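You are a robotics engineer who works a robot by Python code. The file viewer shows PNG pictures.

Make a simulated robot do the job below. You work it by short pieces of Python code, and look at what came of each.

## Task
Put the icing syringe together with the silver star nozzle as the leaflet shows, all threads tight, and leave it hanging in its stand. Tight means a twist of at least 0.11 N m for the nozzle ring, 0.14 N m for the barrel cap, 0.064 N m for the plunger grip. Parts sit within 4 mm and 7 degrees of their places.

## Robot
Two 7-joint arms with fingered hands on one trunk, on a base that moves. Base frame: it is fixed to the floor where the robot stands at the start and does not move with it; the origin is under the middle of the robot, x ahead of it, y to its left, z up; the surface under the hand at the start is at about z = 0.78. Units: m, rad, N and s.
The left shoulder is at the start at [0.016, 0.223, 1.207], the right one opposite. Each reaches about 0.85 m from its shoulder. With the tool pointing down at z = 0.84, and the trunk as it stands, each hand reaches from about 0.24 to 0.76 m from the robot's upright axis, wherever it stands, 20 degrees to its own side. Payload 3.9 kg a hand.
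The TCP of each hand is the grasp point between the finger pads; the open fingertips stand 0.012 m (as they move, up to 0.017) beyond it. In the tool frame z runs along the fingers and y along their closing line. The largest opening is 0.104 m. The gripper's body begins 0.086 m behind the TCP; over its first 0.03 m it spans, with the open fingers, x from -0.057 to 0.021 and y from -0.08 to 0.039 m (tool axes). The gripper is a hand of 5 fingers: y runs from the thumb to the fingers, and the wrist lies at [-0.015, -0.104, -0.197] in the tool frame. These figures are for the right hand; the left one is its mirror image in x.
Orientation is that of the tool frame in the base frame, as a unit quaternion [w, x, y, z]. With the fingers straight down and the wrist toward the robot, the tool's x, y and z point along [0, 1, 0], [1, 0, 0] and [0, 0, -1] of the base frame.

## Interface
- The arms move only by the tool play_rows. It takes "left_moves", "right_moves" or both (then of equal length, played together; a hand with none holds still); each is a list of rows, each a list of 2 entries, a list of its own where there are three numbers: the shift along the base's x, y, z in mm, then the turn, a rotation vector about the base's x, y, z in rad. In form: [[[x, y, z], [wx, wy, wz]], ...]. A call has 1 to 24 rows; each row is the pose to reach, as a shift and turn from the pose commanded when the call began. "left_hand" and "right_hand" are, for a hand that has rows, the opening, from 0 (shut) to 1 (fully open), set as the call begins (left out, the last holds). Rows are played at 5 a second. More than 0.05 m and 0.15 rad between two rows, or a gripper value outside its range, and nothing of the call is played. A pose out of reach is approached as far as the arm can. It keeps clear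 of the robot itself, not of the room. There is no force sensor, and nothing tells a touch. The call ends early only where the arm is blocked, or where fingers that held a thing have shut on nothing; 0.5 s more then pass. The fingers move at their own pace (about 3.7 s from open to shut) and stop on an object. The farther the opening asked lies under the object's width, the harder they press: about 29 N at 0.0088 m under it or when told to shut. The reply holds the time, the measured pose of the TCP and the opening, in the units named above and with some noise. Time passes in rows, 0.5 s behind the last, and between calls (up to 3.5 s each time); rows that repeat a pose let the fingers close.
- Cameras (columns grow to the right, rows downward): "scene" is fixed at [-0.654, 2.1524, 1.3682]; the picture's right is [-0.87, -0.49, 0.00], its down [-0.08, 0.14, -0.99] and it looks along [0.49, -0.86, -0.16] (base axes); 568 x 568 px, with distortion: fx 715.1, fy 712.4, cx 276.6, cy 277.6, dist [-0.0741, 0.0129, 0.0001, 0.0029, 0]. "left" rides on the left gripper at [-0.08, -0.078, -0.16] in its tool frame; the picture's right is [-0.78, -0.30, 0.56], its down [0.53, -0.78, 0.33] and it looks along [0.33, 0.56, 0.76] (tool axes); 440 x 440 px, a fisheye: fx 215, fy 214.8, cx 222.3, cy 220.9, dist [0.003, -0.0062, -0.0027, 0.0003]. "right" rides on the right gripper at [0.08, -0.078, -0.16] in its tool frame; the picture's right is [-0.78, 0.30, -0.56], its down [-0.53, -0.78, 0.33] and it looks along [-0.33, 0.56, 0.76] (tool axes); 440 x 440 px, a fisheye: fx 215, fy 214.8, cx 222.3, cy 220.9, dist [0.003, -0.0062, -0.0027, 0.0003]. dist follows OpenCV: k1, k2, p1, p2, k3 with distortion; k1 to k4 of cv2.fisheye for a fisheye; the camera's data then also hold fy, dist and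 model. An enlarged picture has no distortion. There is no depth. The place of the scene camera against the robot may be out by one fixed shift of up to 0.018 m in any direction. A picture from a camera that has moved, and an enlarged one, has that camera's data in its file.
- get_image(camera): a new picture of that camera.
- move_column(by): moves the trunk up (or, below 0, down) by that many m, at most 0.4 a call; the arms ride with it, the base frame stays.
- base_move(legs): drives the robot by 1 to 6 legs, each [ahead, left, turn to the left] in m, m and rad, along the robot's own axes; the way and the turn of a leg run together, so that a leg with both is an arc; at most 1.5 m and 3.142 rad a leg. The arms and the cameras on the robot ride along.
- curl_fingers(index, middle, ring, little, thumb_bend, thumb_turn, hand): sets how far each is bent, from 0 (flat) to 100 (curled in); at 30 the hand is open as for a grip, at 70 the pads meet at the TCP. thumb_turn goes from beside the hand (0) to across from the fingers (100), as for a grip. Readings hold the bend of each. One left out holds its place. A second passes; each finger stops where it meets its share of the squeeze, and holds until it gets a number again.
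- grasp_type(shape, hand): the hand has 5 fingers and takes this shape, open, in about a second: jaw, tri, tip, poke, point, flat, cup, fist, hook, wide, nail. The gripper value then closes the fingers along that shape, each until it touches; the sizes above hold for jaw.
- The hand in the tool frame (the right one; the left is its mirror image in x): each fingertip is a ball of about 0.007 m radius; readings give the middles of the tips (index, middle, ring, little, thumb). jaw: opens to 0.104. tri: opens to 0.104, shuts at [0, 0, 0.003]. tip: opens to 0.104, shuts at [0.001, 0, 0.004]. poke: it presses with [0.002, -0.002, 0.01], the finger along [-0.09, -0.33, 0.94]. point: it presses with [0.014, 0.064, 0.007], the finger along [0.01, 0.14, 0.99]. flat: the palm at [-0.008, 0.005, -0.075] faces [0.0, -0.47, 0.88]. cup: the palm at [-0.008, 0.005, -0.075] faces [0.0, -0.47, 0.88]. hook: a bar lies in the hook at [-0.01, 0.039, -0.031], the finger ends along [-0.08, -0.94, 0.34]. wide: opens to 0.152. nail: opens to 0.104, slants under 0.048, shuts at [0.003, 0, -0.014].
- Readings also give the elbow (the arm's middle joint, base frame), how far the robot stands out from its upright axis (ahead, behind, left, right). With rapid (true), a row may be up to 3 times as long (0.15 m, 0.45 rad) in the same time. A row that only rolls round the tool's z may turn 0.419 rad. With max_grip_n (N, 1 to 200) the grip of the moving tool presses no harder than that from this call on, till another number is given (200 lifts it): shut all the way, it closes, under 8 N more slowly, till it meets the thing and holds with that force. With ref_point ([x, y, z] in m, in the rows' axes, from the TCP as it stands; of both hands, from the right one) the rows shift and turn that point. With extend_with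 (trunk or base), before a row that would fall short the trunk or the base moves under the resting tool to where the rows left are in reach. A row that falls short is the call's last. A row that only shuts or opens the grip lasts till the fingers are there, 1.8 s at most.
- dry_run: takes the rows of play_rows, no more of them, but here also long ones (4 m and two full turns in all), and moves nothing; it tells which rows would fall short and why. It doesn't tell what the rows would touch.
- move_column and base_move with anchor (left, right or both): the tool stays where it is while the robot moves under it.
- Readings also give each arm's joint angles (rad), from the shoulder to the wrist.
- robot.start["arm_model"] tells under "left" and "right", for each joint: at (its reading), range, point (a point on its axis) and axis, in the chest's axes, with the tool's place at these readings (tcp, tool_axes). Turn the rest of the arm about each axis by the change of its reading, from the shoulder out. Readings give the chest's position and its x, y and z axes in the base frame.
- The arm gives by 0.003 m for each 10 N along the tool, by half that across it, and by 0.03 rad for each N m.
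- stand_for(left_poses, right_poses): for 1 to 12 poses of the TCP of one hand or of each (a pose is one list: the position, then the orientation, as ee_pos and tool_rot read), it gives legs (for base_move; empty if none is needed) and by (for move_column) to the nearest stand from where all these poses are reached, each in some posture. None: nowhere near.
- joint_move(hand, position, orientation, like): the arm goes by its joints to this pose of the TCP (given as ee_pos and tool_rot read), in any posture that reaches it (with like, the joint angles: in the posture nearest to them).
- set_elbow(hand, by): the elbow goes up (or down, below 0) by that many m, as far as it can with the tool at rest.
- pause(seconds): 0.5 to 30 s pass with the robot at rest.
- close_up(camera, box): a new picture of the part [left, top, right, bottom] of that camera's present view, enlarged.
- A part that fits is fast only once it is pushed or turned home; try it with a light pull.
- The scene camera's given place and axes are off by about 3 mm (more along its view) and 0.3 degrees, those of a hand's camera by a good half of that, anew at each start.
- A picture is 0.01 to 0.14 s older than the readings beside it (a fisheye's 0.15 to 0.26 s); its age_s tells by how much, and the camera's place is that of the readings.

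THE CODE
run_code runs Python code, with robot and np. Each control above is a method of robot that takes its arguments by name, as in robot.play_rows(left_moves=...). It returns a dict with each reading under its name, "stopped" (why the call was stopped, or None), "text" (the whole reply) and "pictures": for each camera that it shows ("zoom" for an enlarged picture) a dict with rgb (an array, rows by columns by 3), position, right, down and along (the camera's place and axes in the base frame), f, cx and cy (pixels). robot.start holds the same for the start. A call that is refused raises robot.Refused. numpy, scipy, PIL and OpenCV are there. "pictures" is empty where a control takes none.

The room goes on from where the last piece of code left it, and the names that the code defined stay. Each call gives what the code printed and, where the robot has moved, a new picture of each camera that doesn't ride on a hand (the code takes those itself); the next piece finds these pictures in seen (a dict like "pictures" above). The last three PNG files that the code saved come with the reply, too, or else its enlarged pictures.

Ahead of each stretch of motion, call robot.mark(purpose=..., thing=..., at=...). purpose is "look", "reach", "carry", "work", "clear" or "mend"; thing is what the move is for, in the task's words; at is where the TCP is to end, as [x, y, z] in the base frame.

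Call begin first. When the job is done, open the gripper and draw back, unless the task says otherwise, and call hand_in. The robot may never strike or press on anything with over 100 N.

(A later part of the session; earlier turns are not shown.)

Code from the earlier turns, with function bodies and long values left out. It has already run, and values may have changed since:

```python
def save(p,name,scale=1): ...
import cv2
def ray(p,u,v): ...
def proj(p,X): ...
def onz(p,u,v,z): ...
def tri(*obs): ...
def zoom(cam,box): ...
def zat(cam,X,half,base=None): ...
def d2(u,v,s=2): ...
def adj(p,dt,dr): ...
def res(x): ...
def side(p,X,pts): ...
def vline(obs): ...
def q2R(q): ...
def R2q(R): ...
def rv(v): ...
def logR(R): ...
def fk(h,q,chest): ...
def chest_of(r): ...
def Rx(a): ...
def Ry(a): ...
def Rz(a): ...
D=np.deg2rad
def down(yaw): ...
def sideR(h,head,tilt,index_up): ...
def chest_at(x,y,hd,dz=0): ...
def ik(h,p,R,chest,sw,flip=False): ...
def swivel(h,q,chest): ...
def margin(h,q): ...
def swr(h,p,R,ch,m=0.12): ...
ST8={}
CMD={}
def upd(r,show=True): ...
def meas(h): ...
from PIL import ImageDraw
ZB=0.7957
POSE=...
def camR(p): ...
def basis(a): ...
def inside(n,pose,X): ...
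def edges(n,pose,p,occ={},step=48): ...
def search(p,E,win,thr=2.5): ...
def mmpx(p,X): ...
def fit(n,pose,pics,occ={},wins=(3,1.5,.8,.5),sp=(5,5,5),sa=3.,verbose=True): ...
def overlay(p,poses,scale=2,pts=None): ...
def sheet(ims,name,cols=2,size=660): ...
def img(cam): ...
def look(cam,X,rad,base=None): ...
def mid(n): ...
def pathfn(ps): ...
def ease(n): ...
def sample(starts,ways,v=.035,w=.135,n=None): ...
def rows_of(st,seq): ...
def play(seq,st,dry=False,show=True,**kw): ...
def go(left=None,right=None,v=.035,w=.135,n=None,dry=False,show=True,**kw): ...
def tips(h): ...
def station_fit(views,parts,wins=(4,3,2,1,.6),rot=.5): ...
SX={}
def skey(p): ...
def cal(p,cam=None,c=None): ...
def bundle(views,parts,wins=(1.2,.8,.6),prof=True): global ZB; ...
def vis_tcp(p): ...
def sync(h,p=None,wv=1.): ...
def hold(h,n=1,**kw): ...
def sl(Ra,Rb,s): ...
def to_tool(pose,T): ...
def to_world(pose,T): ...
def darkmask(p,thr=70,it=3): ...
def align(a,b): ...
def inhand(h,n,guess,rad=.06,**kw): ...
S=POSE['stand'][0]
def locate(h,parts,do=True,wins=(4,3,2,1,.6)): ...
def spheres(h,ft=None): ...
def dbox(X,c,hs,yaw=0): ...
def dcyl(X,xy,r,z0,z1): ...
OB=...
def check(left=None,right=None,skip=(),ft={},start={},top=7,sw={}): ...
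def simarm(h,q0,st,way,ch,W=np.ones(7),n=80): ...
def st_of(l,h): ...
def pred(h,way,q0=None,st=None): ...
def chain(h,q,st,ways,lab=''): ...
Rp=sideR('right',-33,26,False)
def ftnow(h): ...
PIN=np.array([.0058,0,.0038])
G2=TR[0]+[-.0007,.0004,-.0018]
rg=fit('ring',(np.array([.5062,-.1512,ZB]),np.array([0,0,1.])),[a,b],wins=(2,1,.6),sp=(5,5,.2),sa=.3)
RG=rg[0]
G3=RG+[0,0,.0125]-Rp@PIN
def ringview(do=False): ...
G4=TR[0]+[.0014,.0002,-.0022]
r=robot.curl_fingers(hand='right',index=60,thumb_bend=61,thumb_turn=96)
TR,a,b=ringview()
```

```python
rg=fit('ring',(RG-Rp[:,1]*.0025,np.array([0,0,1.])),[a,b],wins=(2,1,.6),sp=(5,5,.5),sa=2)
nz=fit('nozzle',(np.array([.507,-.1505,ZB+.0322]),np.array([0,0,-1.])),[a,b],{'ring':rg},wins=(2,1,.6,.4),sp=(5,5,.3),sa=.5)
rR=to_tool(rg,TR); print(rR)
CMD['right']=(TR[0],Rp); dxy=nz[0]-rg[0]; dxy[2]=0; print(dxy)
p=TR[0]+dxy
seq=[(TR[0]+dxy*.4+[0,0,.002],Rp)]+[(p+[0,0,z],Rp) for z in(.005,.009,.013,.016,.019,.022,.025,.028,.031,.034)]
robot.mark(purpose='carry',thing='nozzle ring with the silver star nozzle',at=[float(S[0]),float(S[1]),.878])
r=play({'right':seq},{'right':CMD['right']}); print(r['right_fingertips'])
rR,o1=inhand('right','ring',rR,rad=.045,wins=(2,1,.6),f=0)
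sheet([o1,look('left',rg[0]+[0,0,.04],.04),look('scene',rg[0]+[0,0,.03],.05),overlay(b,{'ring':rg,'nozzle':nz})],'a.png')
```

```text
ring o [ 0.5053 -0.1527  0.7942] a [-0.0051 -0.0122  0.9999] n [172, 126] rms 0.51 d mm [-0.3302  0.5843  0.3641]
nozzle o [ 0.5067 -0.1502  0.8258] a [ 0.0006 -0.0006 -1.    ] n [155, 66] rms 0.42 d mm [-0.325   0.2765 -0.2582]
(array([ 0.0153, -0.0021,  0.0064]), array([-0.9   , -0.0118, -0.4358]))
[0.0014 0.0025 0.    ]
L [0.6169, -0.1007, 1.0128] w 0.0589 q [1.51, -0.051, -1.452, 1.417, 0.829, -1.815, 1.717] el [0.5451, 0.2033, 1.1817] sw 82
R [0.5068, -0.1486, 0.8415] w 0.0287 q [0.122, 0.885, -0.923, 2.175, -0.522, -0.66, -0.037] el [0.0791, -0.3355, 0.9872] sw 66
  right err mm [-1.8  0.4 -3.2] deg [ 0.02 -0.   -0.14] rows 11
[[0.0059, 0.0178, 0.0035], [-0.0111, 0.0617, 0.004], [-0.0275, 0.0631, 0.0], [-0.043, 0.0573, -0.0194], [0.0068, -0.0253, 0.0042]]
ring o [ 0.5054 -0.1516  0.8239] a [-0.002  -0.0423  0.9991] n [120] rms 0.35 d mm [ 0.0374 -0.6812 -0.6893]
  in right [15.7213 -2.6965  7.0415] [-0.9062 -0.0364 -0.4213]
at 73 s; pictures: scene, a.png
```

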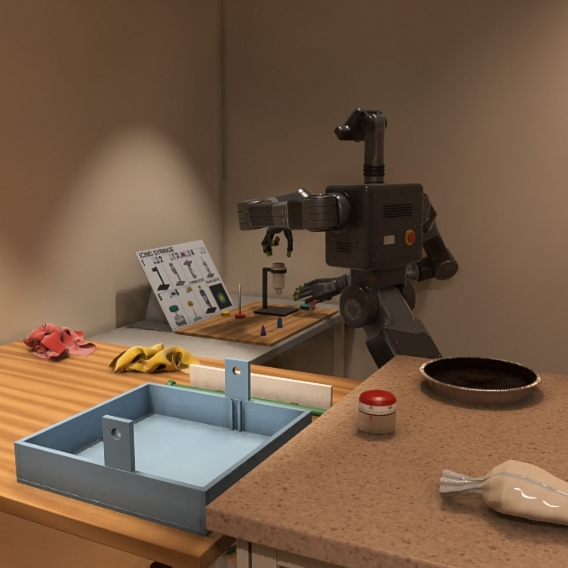

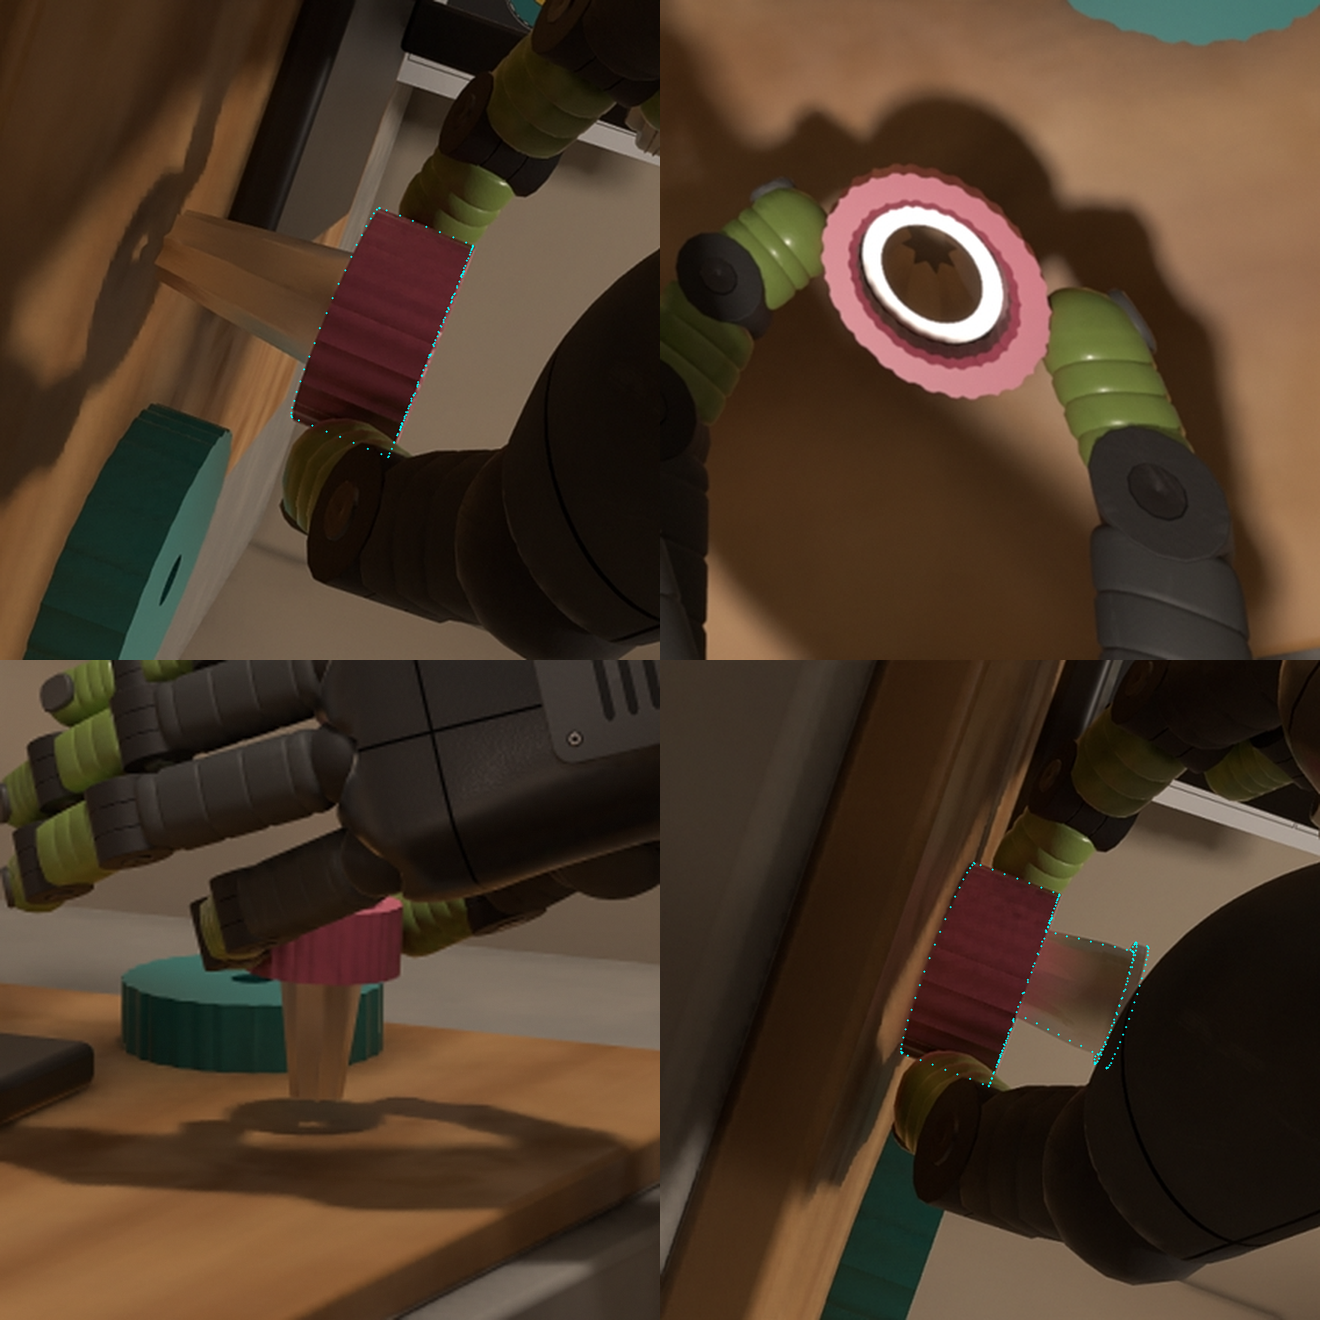

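```python
for k in('ring','nozzle'): OB.pop(k,None)
TR,v1=locate('right',['cap','plunger','barrel'])
ax=TR[1]@rR[1]; Ru=Rz(D(6))@align(ax,[0,0,1])@Rp
Tu=np.array([S[0],S[1],.8435])-Ru@rR[0]
hd=np.array([np.cos(D(-20)),np.sin(D(-20)),0])
wr=[(Tu-hd*.085+[0,-.03,0],sl(Rp,Ru,.7)),(Tu-hd*.045,Ru),(Tu,Ru)]
check(right=wr+[(Tu+[0,0,.022],Ru)]); go(right=wr,dry=True); q=pred('right',wr)
```

```text
right [ 0.3151 -0.1156  0.8399] world dt [1.0622 0.9416 1.5251] dr [ 0.6081 -0.4031 -0.0136] rms 0.5899851733500776
  true-cmd mm [-0.2  0.3 -2. ] deg [ 0.13  0.1  -0.06] true-reading [ 1.6 -0.1  1.2]
R barrel 0 (thumbip @1.00); R neck 2 (tip0 @0.93); R sring 13 (knuckle @0.97); R wall 22 (elbow @0.23); R post 32 (tip0 @0.83); R board 35 (tip4 @0.03); B  38 (tip4/palm @1.00)
6 rows: every row is in reach
right fingertips at the last pose, as now bent (base frame): [[0.628, -0.083, 0.852], [0.654, -0.047, 0.865], [0.658, -0.048, 0.883], [0.646, -0.047, 0.904], [0.608, -0.122, 0.853]]
   [ 0.18  0.85 -0.97  2.19 -0.47 -0.7  -0.11] [ 0.092 -0.333  0.981] sw 63 m 0.32
   [ 0.23  0.81 -1.    2.19 -0.43 -0.73 -0.16] [ 0.108 -0.328  0.975] sw 60 m 0.33
   [ 0.28  0.77 -1.03  2.17 -0.39 -0.74 -0.21] [ 0.123 -0.323  0.971] sw 59 m 0.34
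   [ 0.33  0.73 -1.05  2.13 -0.35 -0.75 -0.24] [ 0.139 -0.317  0.966] sw 57 m 0.38
   [ 0.38  0.69 -1.07  2.08 -0.31 -0.74 -0.27] [ 0.156 -0.312  0.963] sw 57 m 0.43
   [ 0.43  0.67 -1.08  2.04 -0.28 -0.73 -0.28] [ 0.17  -0.309  0.964] sw 57 m 0.48
   [ 0.47  0.66 -1.08  1.99 -0.24 -0.7  -0.29] [ 0.182 -0.309  0.967] sw 58 m 0.53
   [ 0.51  0.65 -1.08  1.94 -0.2  -0.67 -0.3 ] [ 0.191 -0.311  0.971] sw 59 m 0.58
at 73 s; pictures: scene, 401_zoom.png, 402_zoom.png, 403_zoom.png
```

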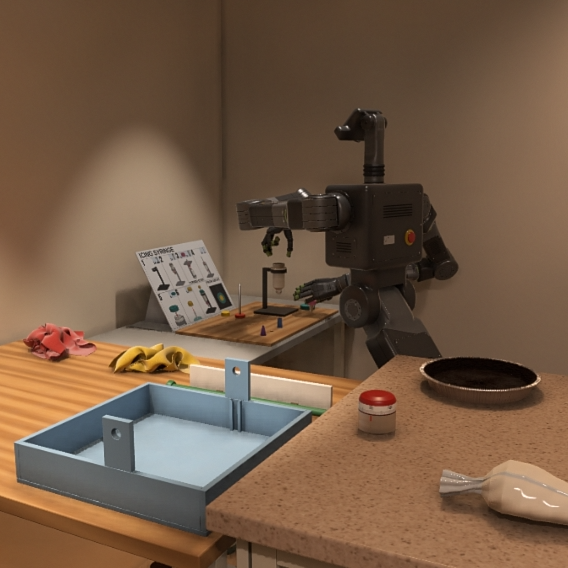

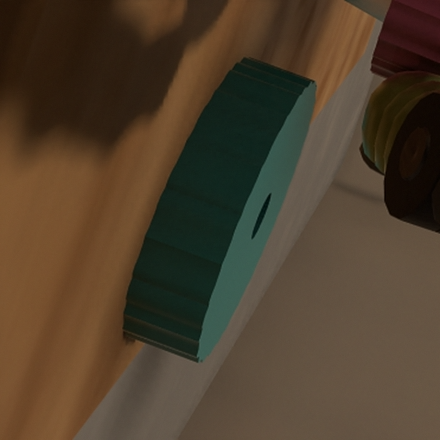

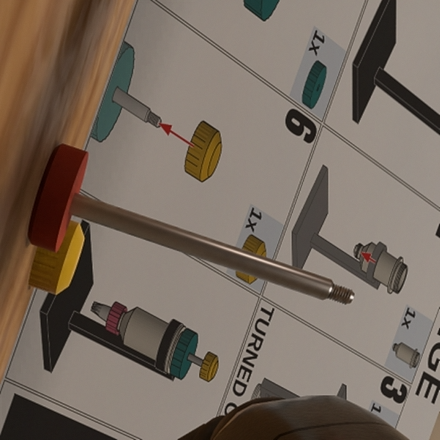

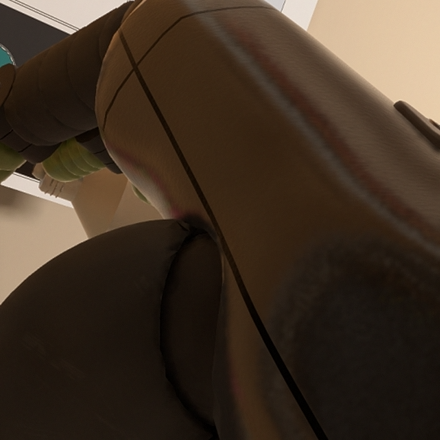

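```python
r=go(right=wr,v=.022); print(r['right_fingertips'])
def under(zc=.86):
    TL,v2=locate('left',['cap','grip','plunger'],do=False)
    a=look('left',[S[0],S[1],zc],.05); b=look('right',[S[0],S[1],zc],.045); c=look('scene',[S[0],S[1],zc],.07)
    return TL,a,b,c
TL,a,b,c=under()
T=vis_tcp(b); rR,o1=inhand('right','ring',rR,rad=.045,wins=(2,1,.6),f=1)
rw=to_world(rR,T)
ps={'ring':rw,'barrel':POSE['barrel'],'stand':POSE['stand']}
sheet([overlay(a,ps),overlay(b,ps),overlay(c,ps),b],'a.png',size=700)
```

```text
L [0.6168, -0.1021, 1.0132] w 0.0589 q [1.508, -0.052, -1.452, 1.415, 0.827, -1.815, 1.719] el [0.5451, 0.2033, 1.1817] sw 82
R [0.62, -0.098, 0.8592] w 0.0287 q [0.513, 0.656, -1.087, 1.932, -0.206, -0.658, -0.29] el [0.1929, -0.3111, 0.9733] sw 60
  right err mm [-0.2  0.8 -1.4] deg [ 0.01 -0.19  0.19] rows 9
[[0.0059, 0.0178, 0.0035], [-0.0111, 0.0617, 0.004], [-0.0275, 0.0631, 0.0], [-0.043, 0.0573, -0.0194], [0.0068, -0.0253, 0.0042]]
left [ 0.5448 -0.1884  1.1742] world dt [ 1.4731 -0.0035  1.1244] dr [ 0.0021 -0.0534 -0.3118] rms 0.40450205554724866
  true-cmd mm [ 1.  -0.5 -0.3] deg [0.09 0.14 0.07] true-reading [1.  0.7 2. ]
ring o [ 0.6173 -0.1045  0.8439] a [-0.0069  0.0062  1.    ] n [124] rms 0.53 d mm [-2.0032  0.0557  0.2901]
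  in right [16.245  -3.5609  5.2869] [-0.9041 -0.0352 -0.4259]
at 76 s; pictures: scene, a.png
```

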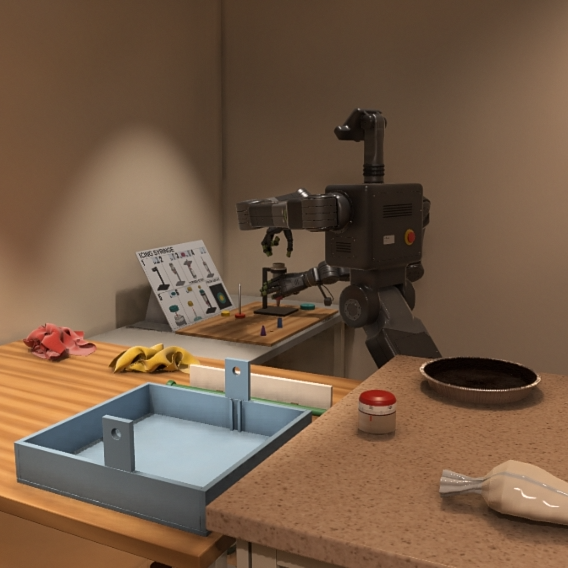

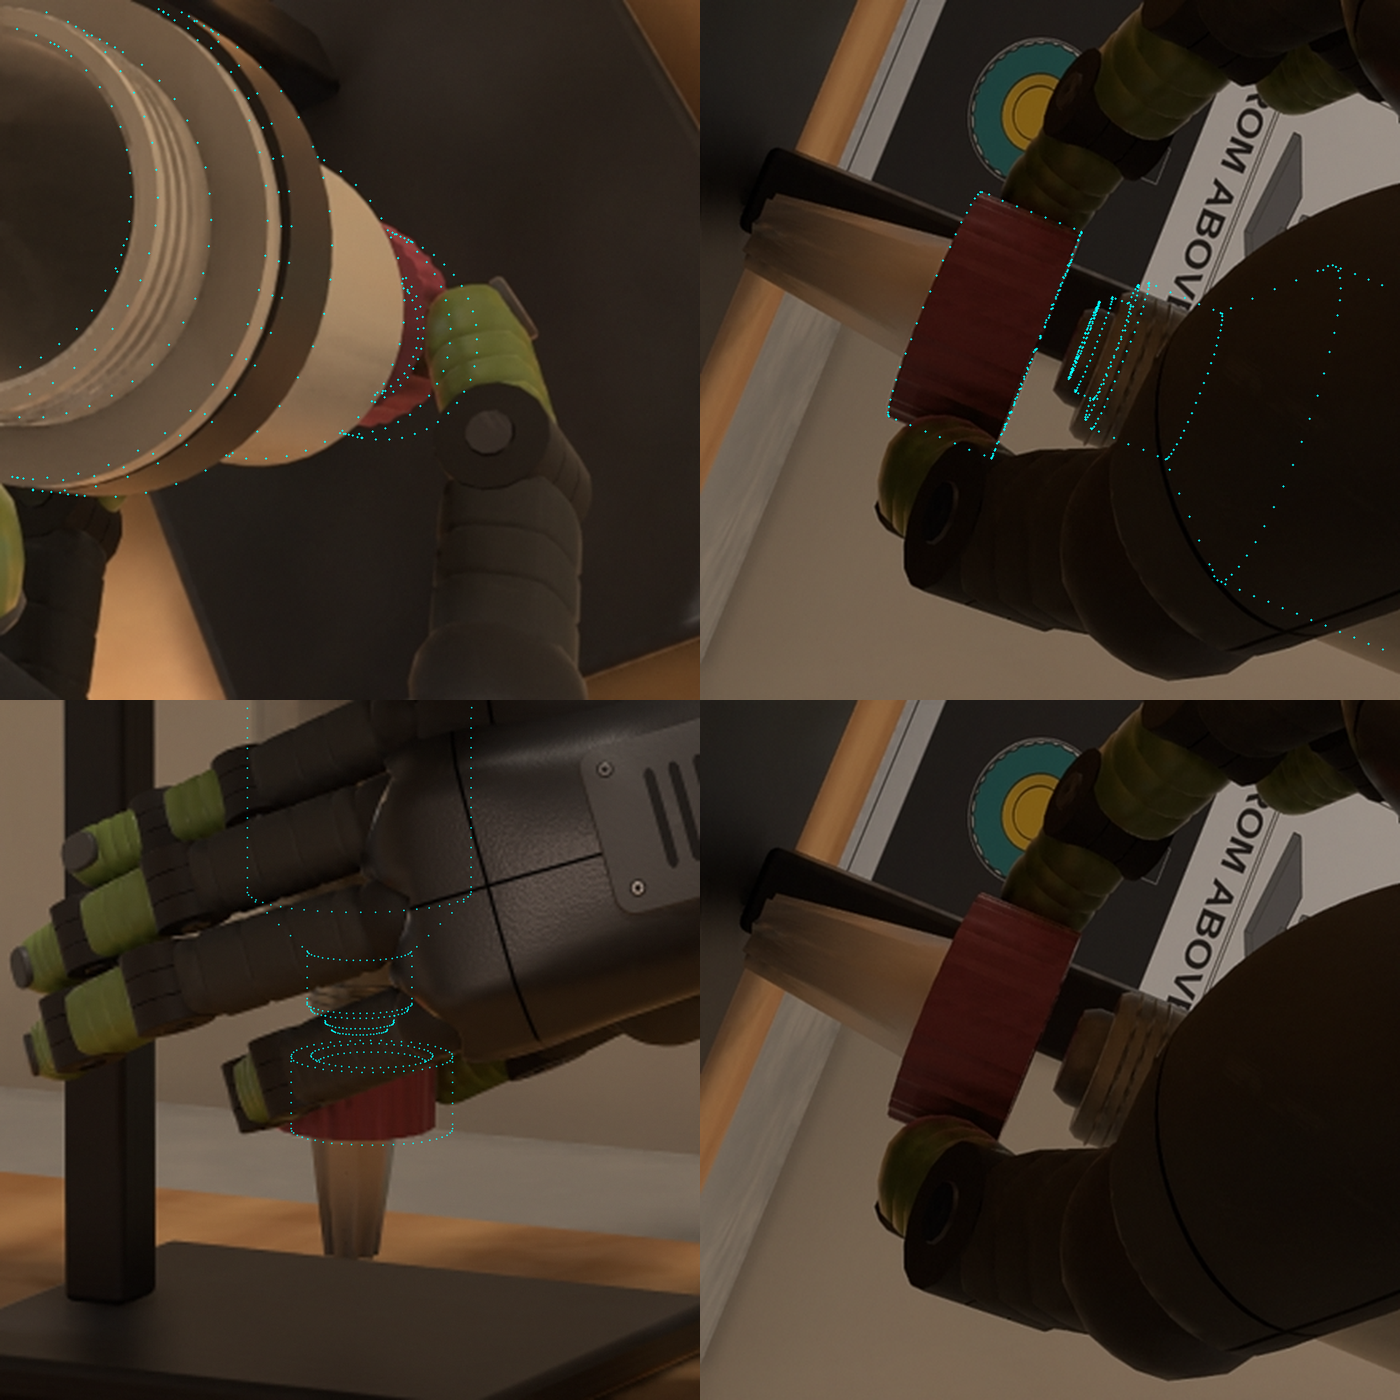

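```python
def bright(p,g=.55):
    q=dict(p); q['rgb']=(255*(np.asarray(p['rgb'],float)/255)**g).astype(np.uint8); return q
def polymask(p,poly,size):
    W=p['rgb'].shape[0]; m=np.ones((W,W),np.uint8); cv2.fillPoly(m,[(np.array(poly)*W/size).astype(np.int32)],0); q=dict(p); q['mask']=m>0; return q
POSE.pop('nozzle',None); POSE.pop('ring',None)
cs=look('scene',S,.05)
print(fit('stand',POSE['stand'],[cs],POSE,wins=(1,.6),sp=(1,1,1),sa=.3)); print(fit('barrel',POSE['barrel'],[cs],POSE,wins=(1,.6),sp=(1,1,1),sa=.3))
TL,v2=locate('left',['barrel','stand','grip','plunger'])
bb=bright(b); bn=polymask(bb,[(375,300),(425,275),(480,285),(450,360),(405,445),(365,440),(345,390)],700)
SX[skey(b)]=station_fit([bn],['barrel'],wins=(3,2,1,.6,.4),rot=.3)/1e3
cr=polymask(bright(c),[(285,428),(400,385),(445,375),(445,450),(285,450)],700)
rw=fit('ring',(np.array([S[0]+.0016,S[1]-.001,.8445]),np.array([0,0,1.])),[bb,cr],wins=(2,1,.6,.4))
cn=polymask(bright(c),[(290,445),(420,445),(420,545),(290,545)],700)
nw=fit('nozzle',(rw[0]+[0,0,.0043],np.array([0,0,-1.])),[bb,cn],{'ring':rw},wins=(2,1,.6,.4))
ps={'ring':rw,'nozzle':nw,'barrel':POSE['barrel'],'stand':POSE['stand']}
print(to_tool(rw,vis_tcp(b)),vis_tcp(b)[0]-CMD['right'][0])
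sheet([overlay(a,ps),overlay(bb,ps),overlay(bright(c),ps),overlay(cs,ps)],'a.png',size=700)
```

```text
stand o [ 0.6184 -0.1018  0.9596] a [-0.0004 -0.0002  1.    ] n [62] rms 0.49 d mm [-0.1436 -0.0915 -0.0725]
(array([ 0.6184, -0.1018,  0.9596]), array([-0.0004, -0.0002,  1.    ]))
barrel o [ 0.6179 -0.1019  0.9786] a [ 0.0017  0.0008 -1.    ] n [181] rms 0.61 d mm [-0.6044 -0.2565 -0.4093]
(array([ 0.6179, -0.1019,  0.9786]), array([ 0.0017,  0.0008, -1.    ]))
left [ 0.5448 -0.1884  1.1742] world dt [ 2.1303 -0.38    1.3931] dr [0.1275 0.8748 1.0449] rms 0.61761972477994
  true-cmd mm [ 1.4 -0.7 -0.1] deg [0.1  0.19 0.15] true-reading [1.4 0.5 2.3]
right [ 0.4262 -0.0889  0.8578] world dt [-0.7354  1.9707  1.6394] dr [0.0013 0.0011 0.0037] rms 0.550925511647091
ring o [ 0.6201 -0.1025  0.8453] a [-0.0192  0.0085  0.9998] n [111, 25] rms 0.54 d mm [0.0084 0.197  0.8237]
nozzle o [ 0.6209 -0.1022  0.8502] a [ 0.0055 -0.0031 -1.    ] n [39, 11] rms 0.42 d mm [0.7473 0.2921 0.5859]
(array([ 0.0151, -0.0019,  0.0082]), array([-0.8988, -0.0388, -0.4367])) [ 0.     -0.0009  0.0017]
at 76 s; pictures: a.png
```

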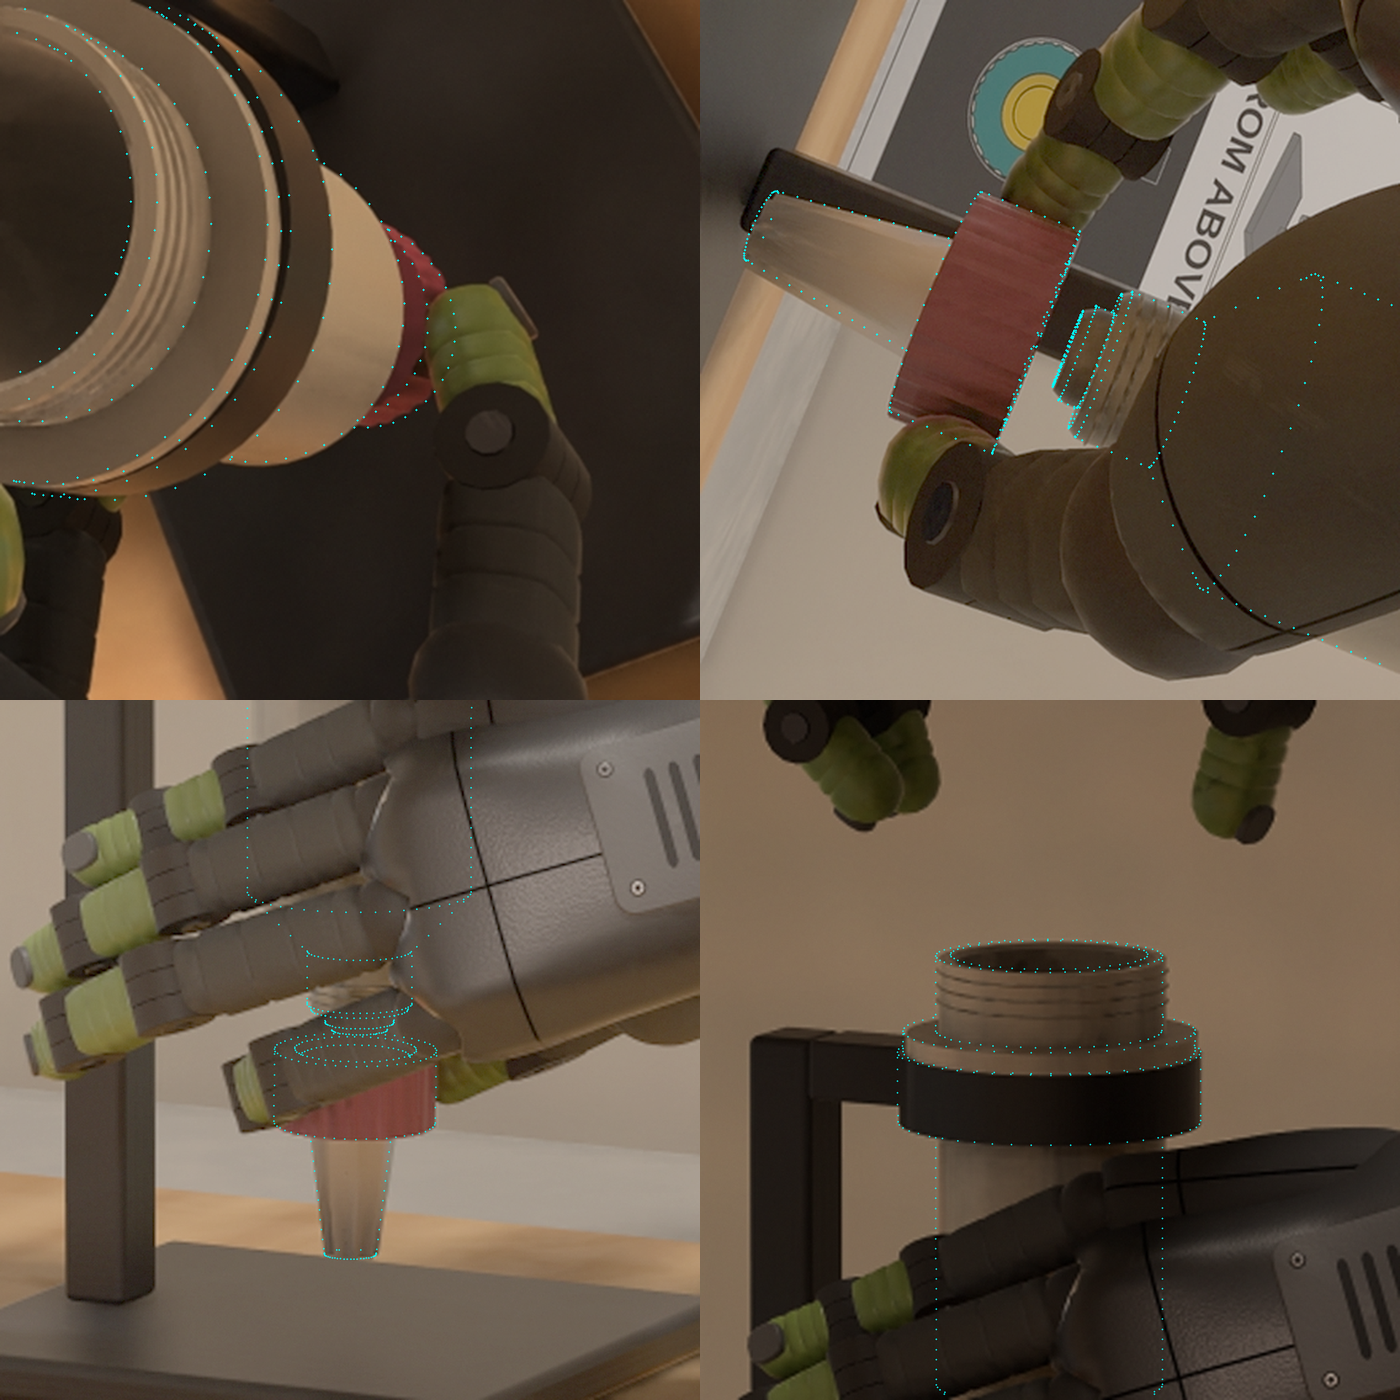

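```python
POSE['barrel']=(np.array([.6182,-.1018,.9787]),np.array([0,0,-1.])); BX=POSE['barrel'][0].copy()
rw=(np.array([.6203,-.1025,.8453]),np.array([-.012,.006,1.])); rC=to_tool(rw,CMD['right'])
Ru2=align(rw[1],[0,0,1])@CMD['right'][1]
def ringat(z): return (np.array([BX[0],BX[1],z])-Ru2@rC[0],Ru2)
seq=[ringat(z) for z in(.8465,.849,.8515,.8535,.8555,.8575,.860,.8625,.8645)]
robot.mark(purpose='carry',thing='nozzle ring with the silver star nozzle',at=seq[-1][0].tolist())
r=play({'right':seq},{'right':CMD['right']}); print(r['right_fingertips'])
b=look('right',[S[0],S[1],.868],.045); c=look('scene',[S[0],S[1],.86],.06); cs=look('scene',S,.05)
sheet([overlay(bright(b),POSE),overlay(bright(c),POSE),overlay(cs,POSE),bright(b)],'a.png',size=700)
```

```text
L [0.6167, -0.1021, 1.0131] w 0.0589 q [1.508, -0.052, -1.452, 1.415, 0.827, -1.815, 1.719] el [0.5451, 0.2033, 1.1817] sw 82
R [0.6167, -0.0987, 0.8791] w 0.0287 q [0.553, 0.675, -1.096, 1.991, -0.134, -0.719, -0.314] el [0.1961, -0.317, 0.9837] sw 61
  right err mm [-1.6 -0.5 -0.7] deg [-0.02  0.    0.22] rows 9
[[0.0059, 0.0178, 0.0035], [-0.0111, 0.0617, 0.004], [-0.0275, 0.0631, 0.0], [-0.043, 0.0573, -0.0194], [0.0068, -0.0253, 0.0042]]
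at 79 s; pictures: scene, a.png
```

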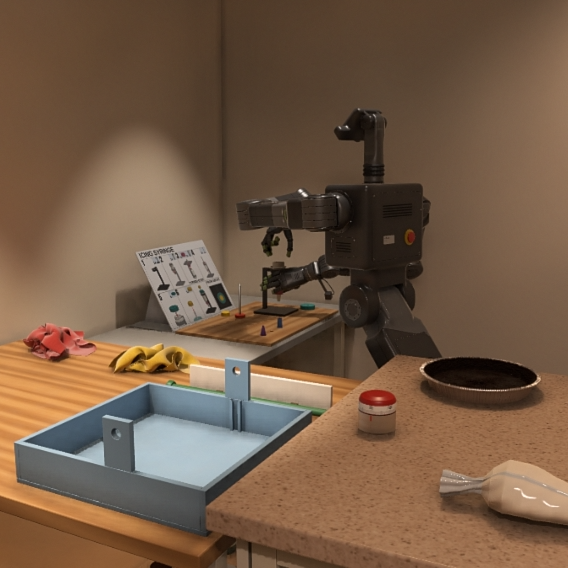

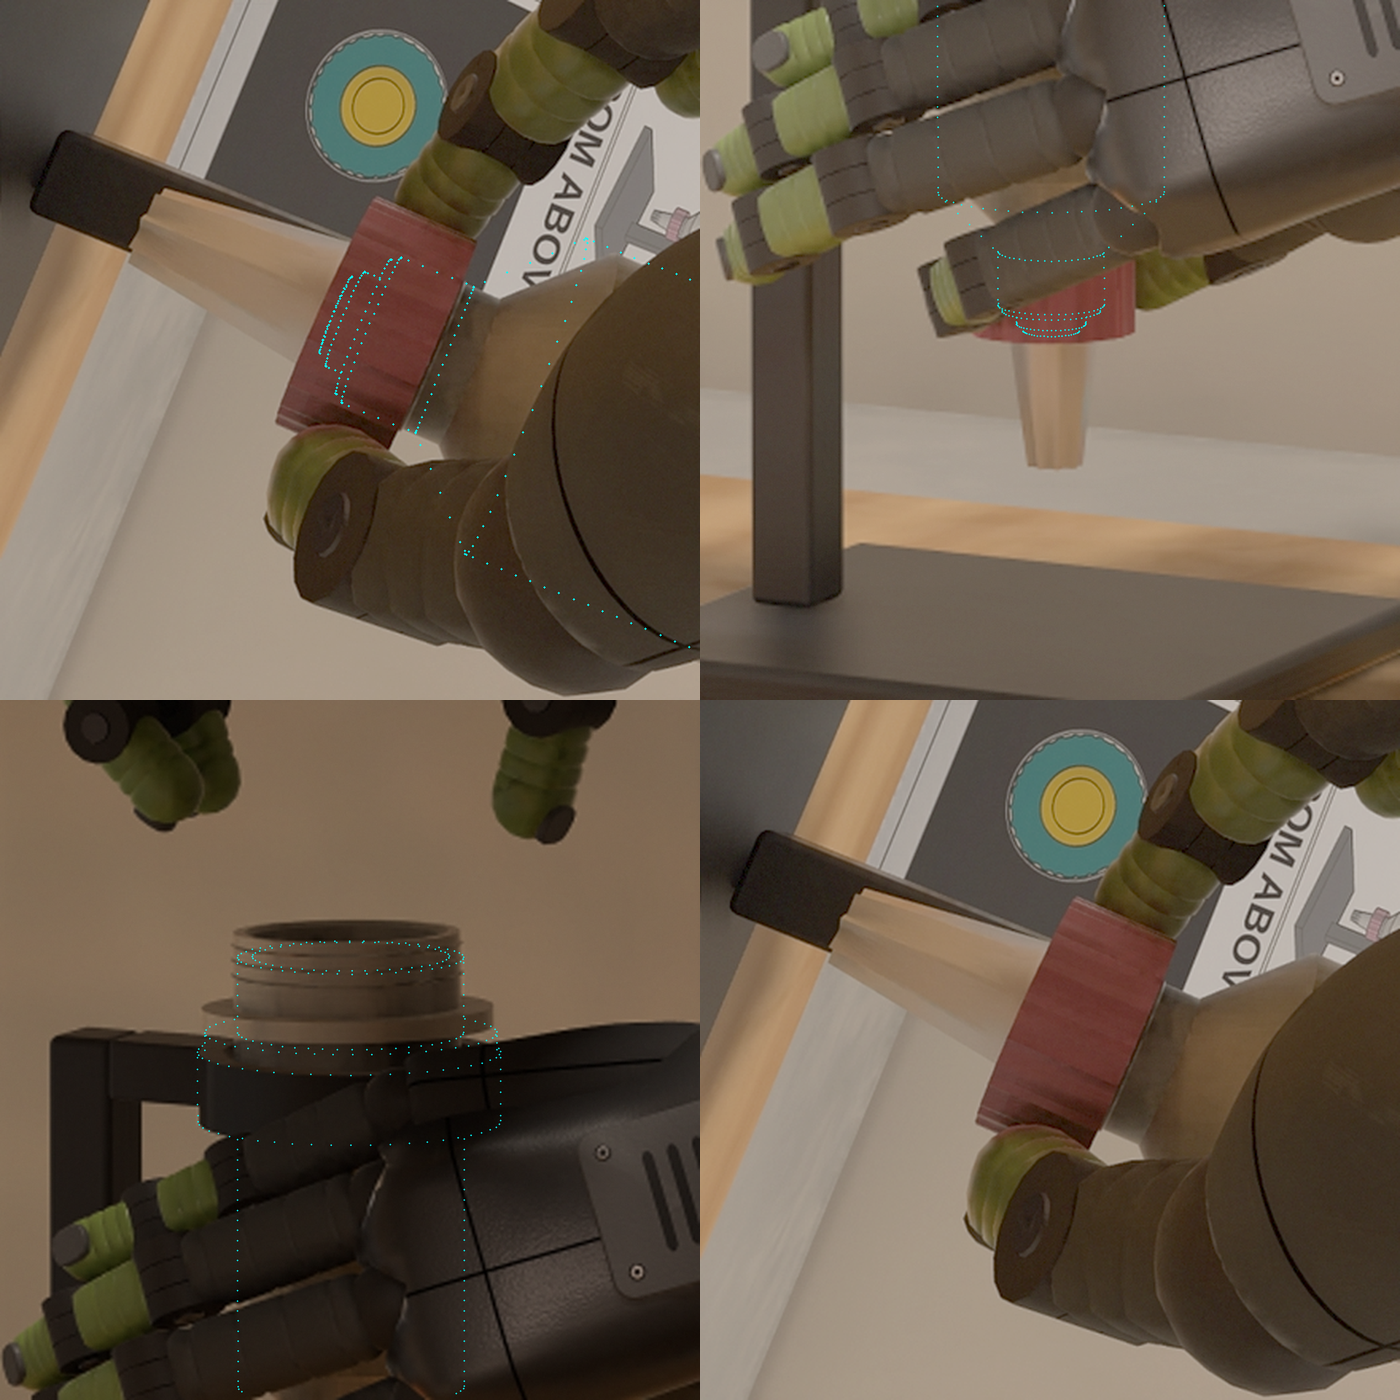

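```python
def ringgap(bar,rg,show=True):
    b=bright(look('right',[S[0],S[1],.872],.036)); c=bright(look('scene',[S[0],S[1],.86],.06)); cs=bright(look('scene',S,.05),.8)
    a=look('left',bar[0]-[0,0,.02],.05)
    csm=polymask(cs,[(150,150),(550,150),(550,325),(400,350),(150,335)],700)
    bar=fit('barrel',bar,[csm],{'stand':POSE['stand']},wins=(2,1,.6),sp=(.7,.7,5),sa=.5)
    cr=polymask(c,[(268,322),(400,250),(445,235),(445,352),(268,352)],700)
    rg=fit('ring',rg,[cr],wins=(2,1,.6),sp=(.7,.7,5),sa=.5)
    T=vis_tcp(b); r2=fit('ring',to_world(rR,T),[b],wins=(2,1,.6,.4),sp=(.5,3,3),sa=2,verbose=False)
    g=(bar[0]-rg[0]+r2[0],bar[1]); b2=fit('barrel',g,[b],{'ring':r2},wins=(2,1,.6,.4),sp=(.3,3,3),sa=.7,verbose=False)
    n2=fit('nozzle',(r2[0]+r2[1]*.0049,-r2[1]),[b],{'ring':r2},wins=(2,1,.6,.4),sp=(.3,3,3),sa=2,verbose=False)
    face=b2[0]+b2[1]*.1104
    print('gap scene %.2f  hand cam %.2f nozzle %.2f'%(((bar[0]+bar[1]*.1104)[2]-rg[0][2]-.0049)*1e3,((face-r2[0])@r2[1]-.0049)*1e3,(face-n2[0])@r2[1]*1e3),'ring axis',r2[1],'in hand',to_tool(r2,T))
    if show: sheet([overlay(b,{'ring':r2,'barrel':b2,'nozzle':n2}),overlay(c,{'ring':rg}),overlay(cs,{'barrel':bar,'stand':POSE['stand']}),a],'a.png',size=640)
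    return bar,rg,b
rR=(np.array([.0151,-.0019,.0082]),np.array([-.8988,-.0388,-.4367]))
bar,rg,b0=ringgap((BX+[0,0,.0048],np.array([0,0,-1.])),(np.array([BX[0],BX[1],.8645]),np.array([0,0,1.])))
POSE['barrel']=bar
bL,o=inhand('left','barrel',to_tool(bar,CMD['left']),f=.2,rad=.05,occ={'stand':POSE['stand']}); o.save('b.png')
print(to_world(bL,CMD['left']))
```

```text
barrel o [ 0.6192 -0.1019  0.9842] a [-0.0093  0.0031 -1.    ] n [151] rms 0.81 d mm [ 0.9988 -0.0539  0.6822]
ring o [ 0.6179 -0.1019  0.8648] a [ 0.0006 -0.0005  1.    ] n [49] rms 0.59 d mm [-0.2803 -0.1477  0.3273]
gap scene 4.06  hand cam 3.73 nozzle 4.24 ring axis [ 0.0027 -0.009   1.    ] in hand (array([ 0.015 , -0.0018,  0.008 ]), array([-0.9044, -0.045 , -0.4243]))
barrel o [ 0.6186 -0.1033  0.9831] a [-0.029   0.0311 -0.9991] n [180] rms 0.50 d mm [ 1.3398 -1.6671  0.245 ]
  in left [-2.1086  2.1806 31.027 ] [ 0.0317 -0.0237  0.9992]
(array([ 0.6205, -0.1035,  0.9844]), array([-0.0264,  0.0295, -0.9992]))
at 79 s; pictures: a.png, b.png
```

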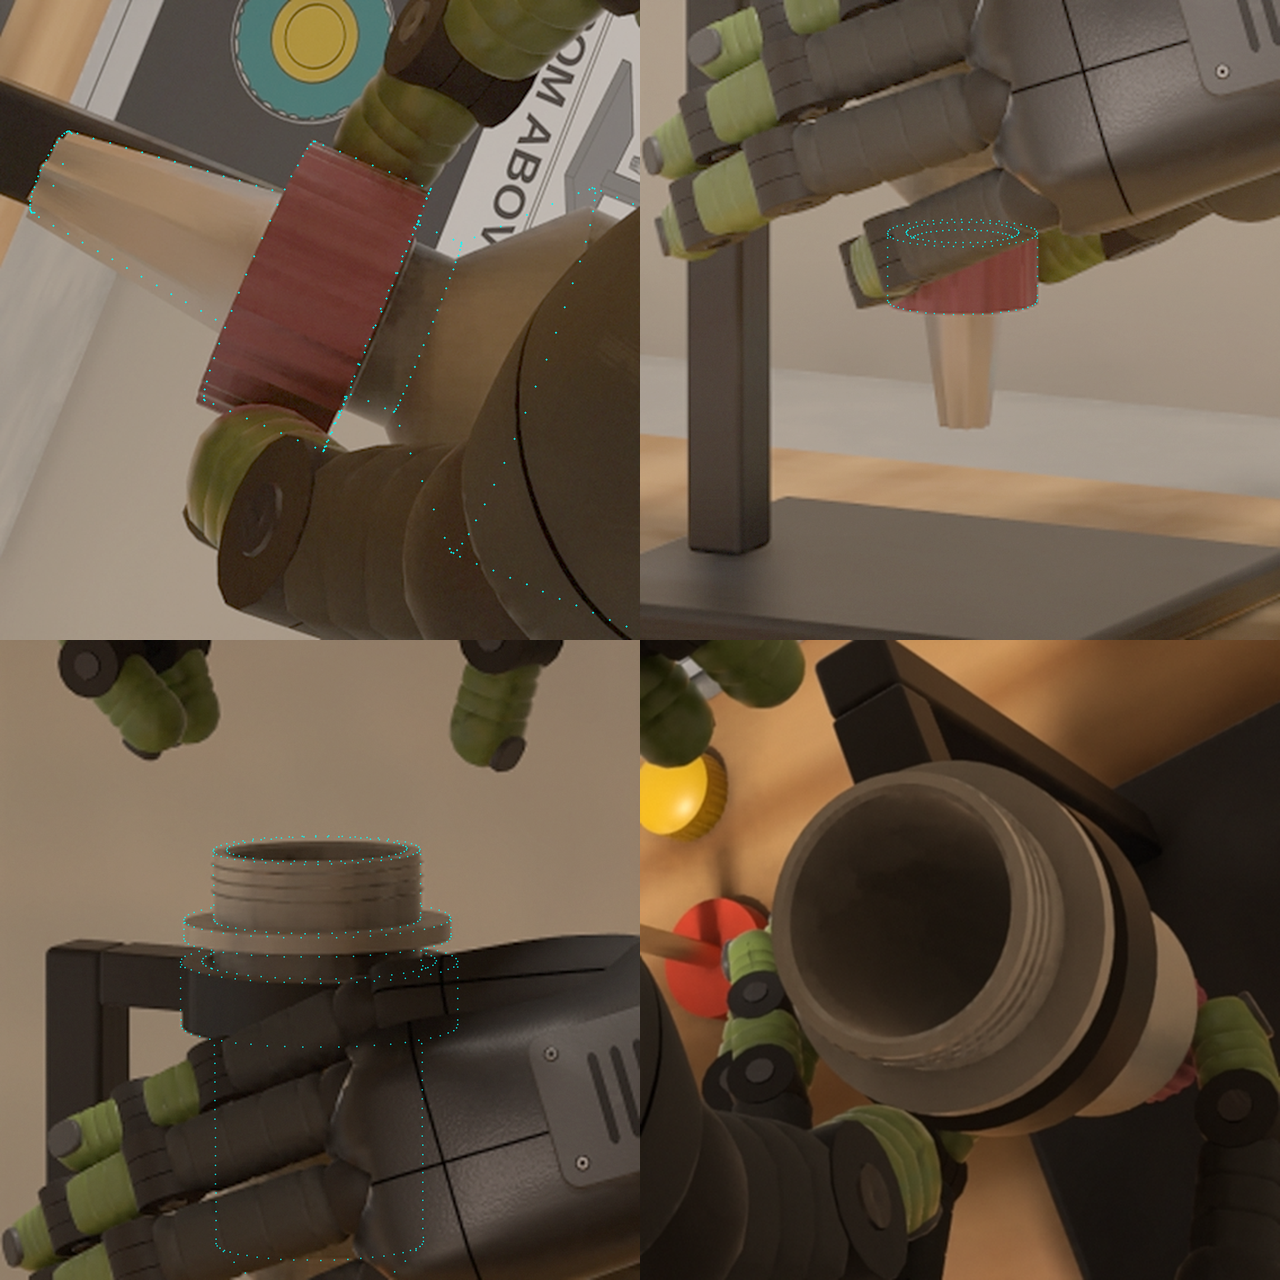

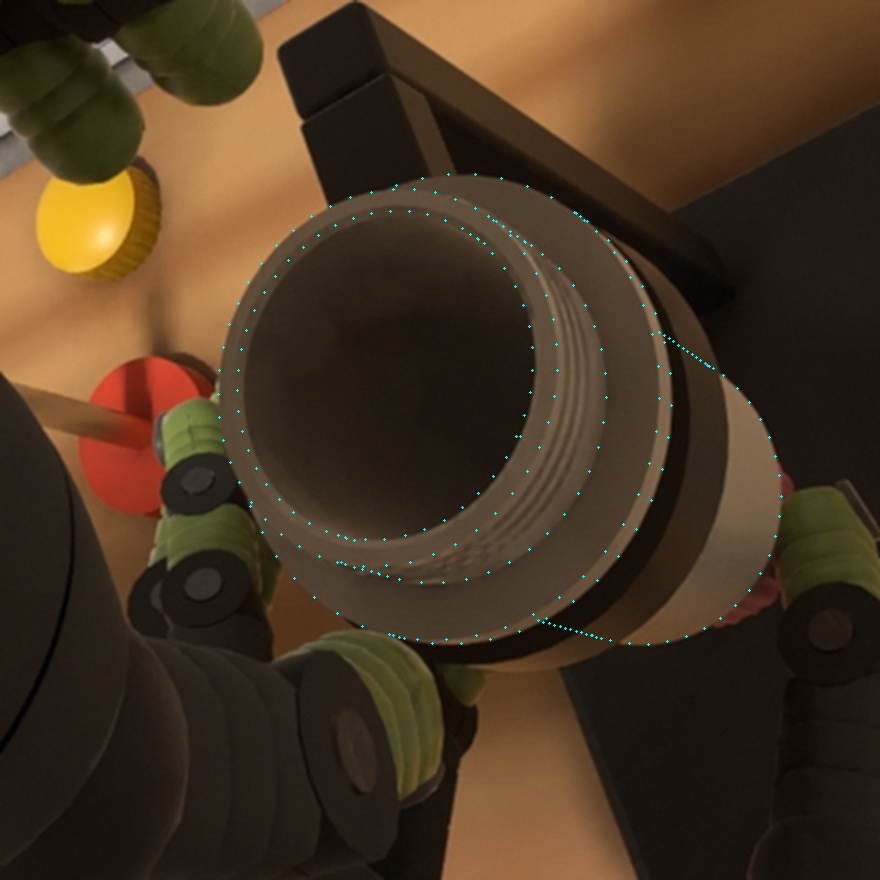

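```python
AXC=np.array([.6184,-.1018]); OFF=np.array([-.0004,-.003,0])
def top(yaw,z,off=None,ax=None):
    R=down(yaw); ax=AXC if ax is None else ax; return (np.array([ax[0],ax[1],z])-R@(OFF if off is None else off),R)
ZT=.9842-.0025
way=[top(25,1.0),top(40,ZT)]+[top(y,ZT-.004) for y in(0,-40,-80,-120,-150)]
go(left=way,dry=True); pred('left',way)
check(left=way,skip=('barrel','sring'),top=4)
check(left=way,skip=('barrel','sring'),top=2,ft={'left':[[-.009,.033,.004],[.009,.033,.004],[.025,-.007,-.055],[.036,-.008,-.062],[0,-.035,.003]]})
C,rr,nm=spheres('right'); X=C@CMD['right'][1].T+CMD['right'][0]
def ovs(p,X,rr):
    im=overlay(p,{}); d=ImageDraw.Draw(im); q=cal(p)
    for x,r_ in zip(X,rr):
        if (x-q['position'])@q['along']<.02: continue
        u,v=(proj(q,x)[0]+.5)*2-.5; s=2*mmpx(q,x)*r_*1e3; d.ellipse([u-s,v-s,u+s,v+s],outline=(0,255,255))
    return im
sheet([ovs(bright(look('scene',[.57,-.07,.93],.11),.7),X,rr),ovs(bright(look('left',[.57,-.08,.95],.09),.7),X,rr)],'a.png',size=800)
```

```text
32 rows: every row is in reach
left fingertips at the last pose, as now bent (base frame): [[0.579, -0.115, 0.972], [0.588, -0.13, 0.972], [0.634, -0.122, 1.031], [0.64, -0.131, 1.038], [0.648, -0.085, 0.973]]
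   [ 1.46 -0.2  -1.44  1.17  0.82 -1.99  2.02] [0.52  0.164 1.168] sw 80 m 0.02
   [ 1.44 -0.15 -1.48  1.25  0.8  -1.91  1.94] [0.527 0.178 1.161] sw 81 m 0.10
   [ 1.46  0.02 -1.51  1.49  0.79 -1.63  1.58] [0.55  0.229 1.165] sw 84 m 0.37
   [ 1.46  0.17 -1.51  1.58  0.87 -1.3   1.13] [0.562 0.275 1.166] sw 84 m 0.57
   [ 1.45  0.25 -1.49  1.53  1.16 -1.03  0.48] [0.565 0.301 1.165] sw 83 m 0.65
   [ 1.41  0.22 -1.4   1.32  1.58 -1.04 -0.35] [0.563 0.291 1.153] sw 79 m 0.62
   [ 1.4   0.07 -1.31  0.99  1.83 -1.33 -1.05] [0.553 0.245 1.151] sw 73 m 0.47
   [ 1.46 -0.14 -1.3   0.58  1.9  -1.64 -1.6 ] [0.529 0.179 1.169] sw 73 m 0.26
L sarm 6 (tip0 @0.34); L post 9 (tip0 @0.31); B  11 (tip4/palm2 @0.48); L neck 80 (tip4 @0.89)
L sarm 6 (tip1 @0.36); L post 11 (tip1 @0.39)
at 79 s; pictures: scene, a.png
```

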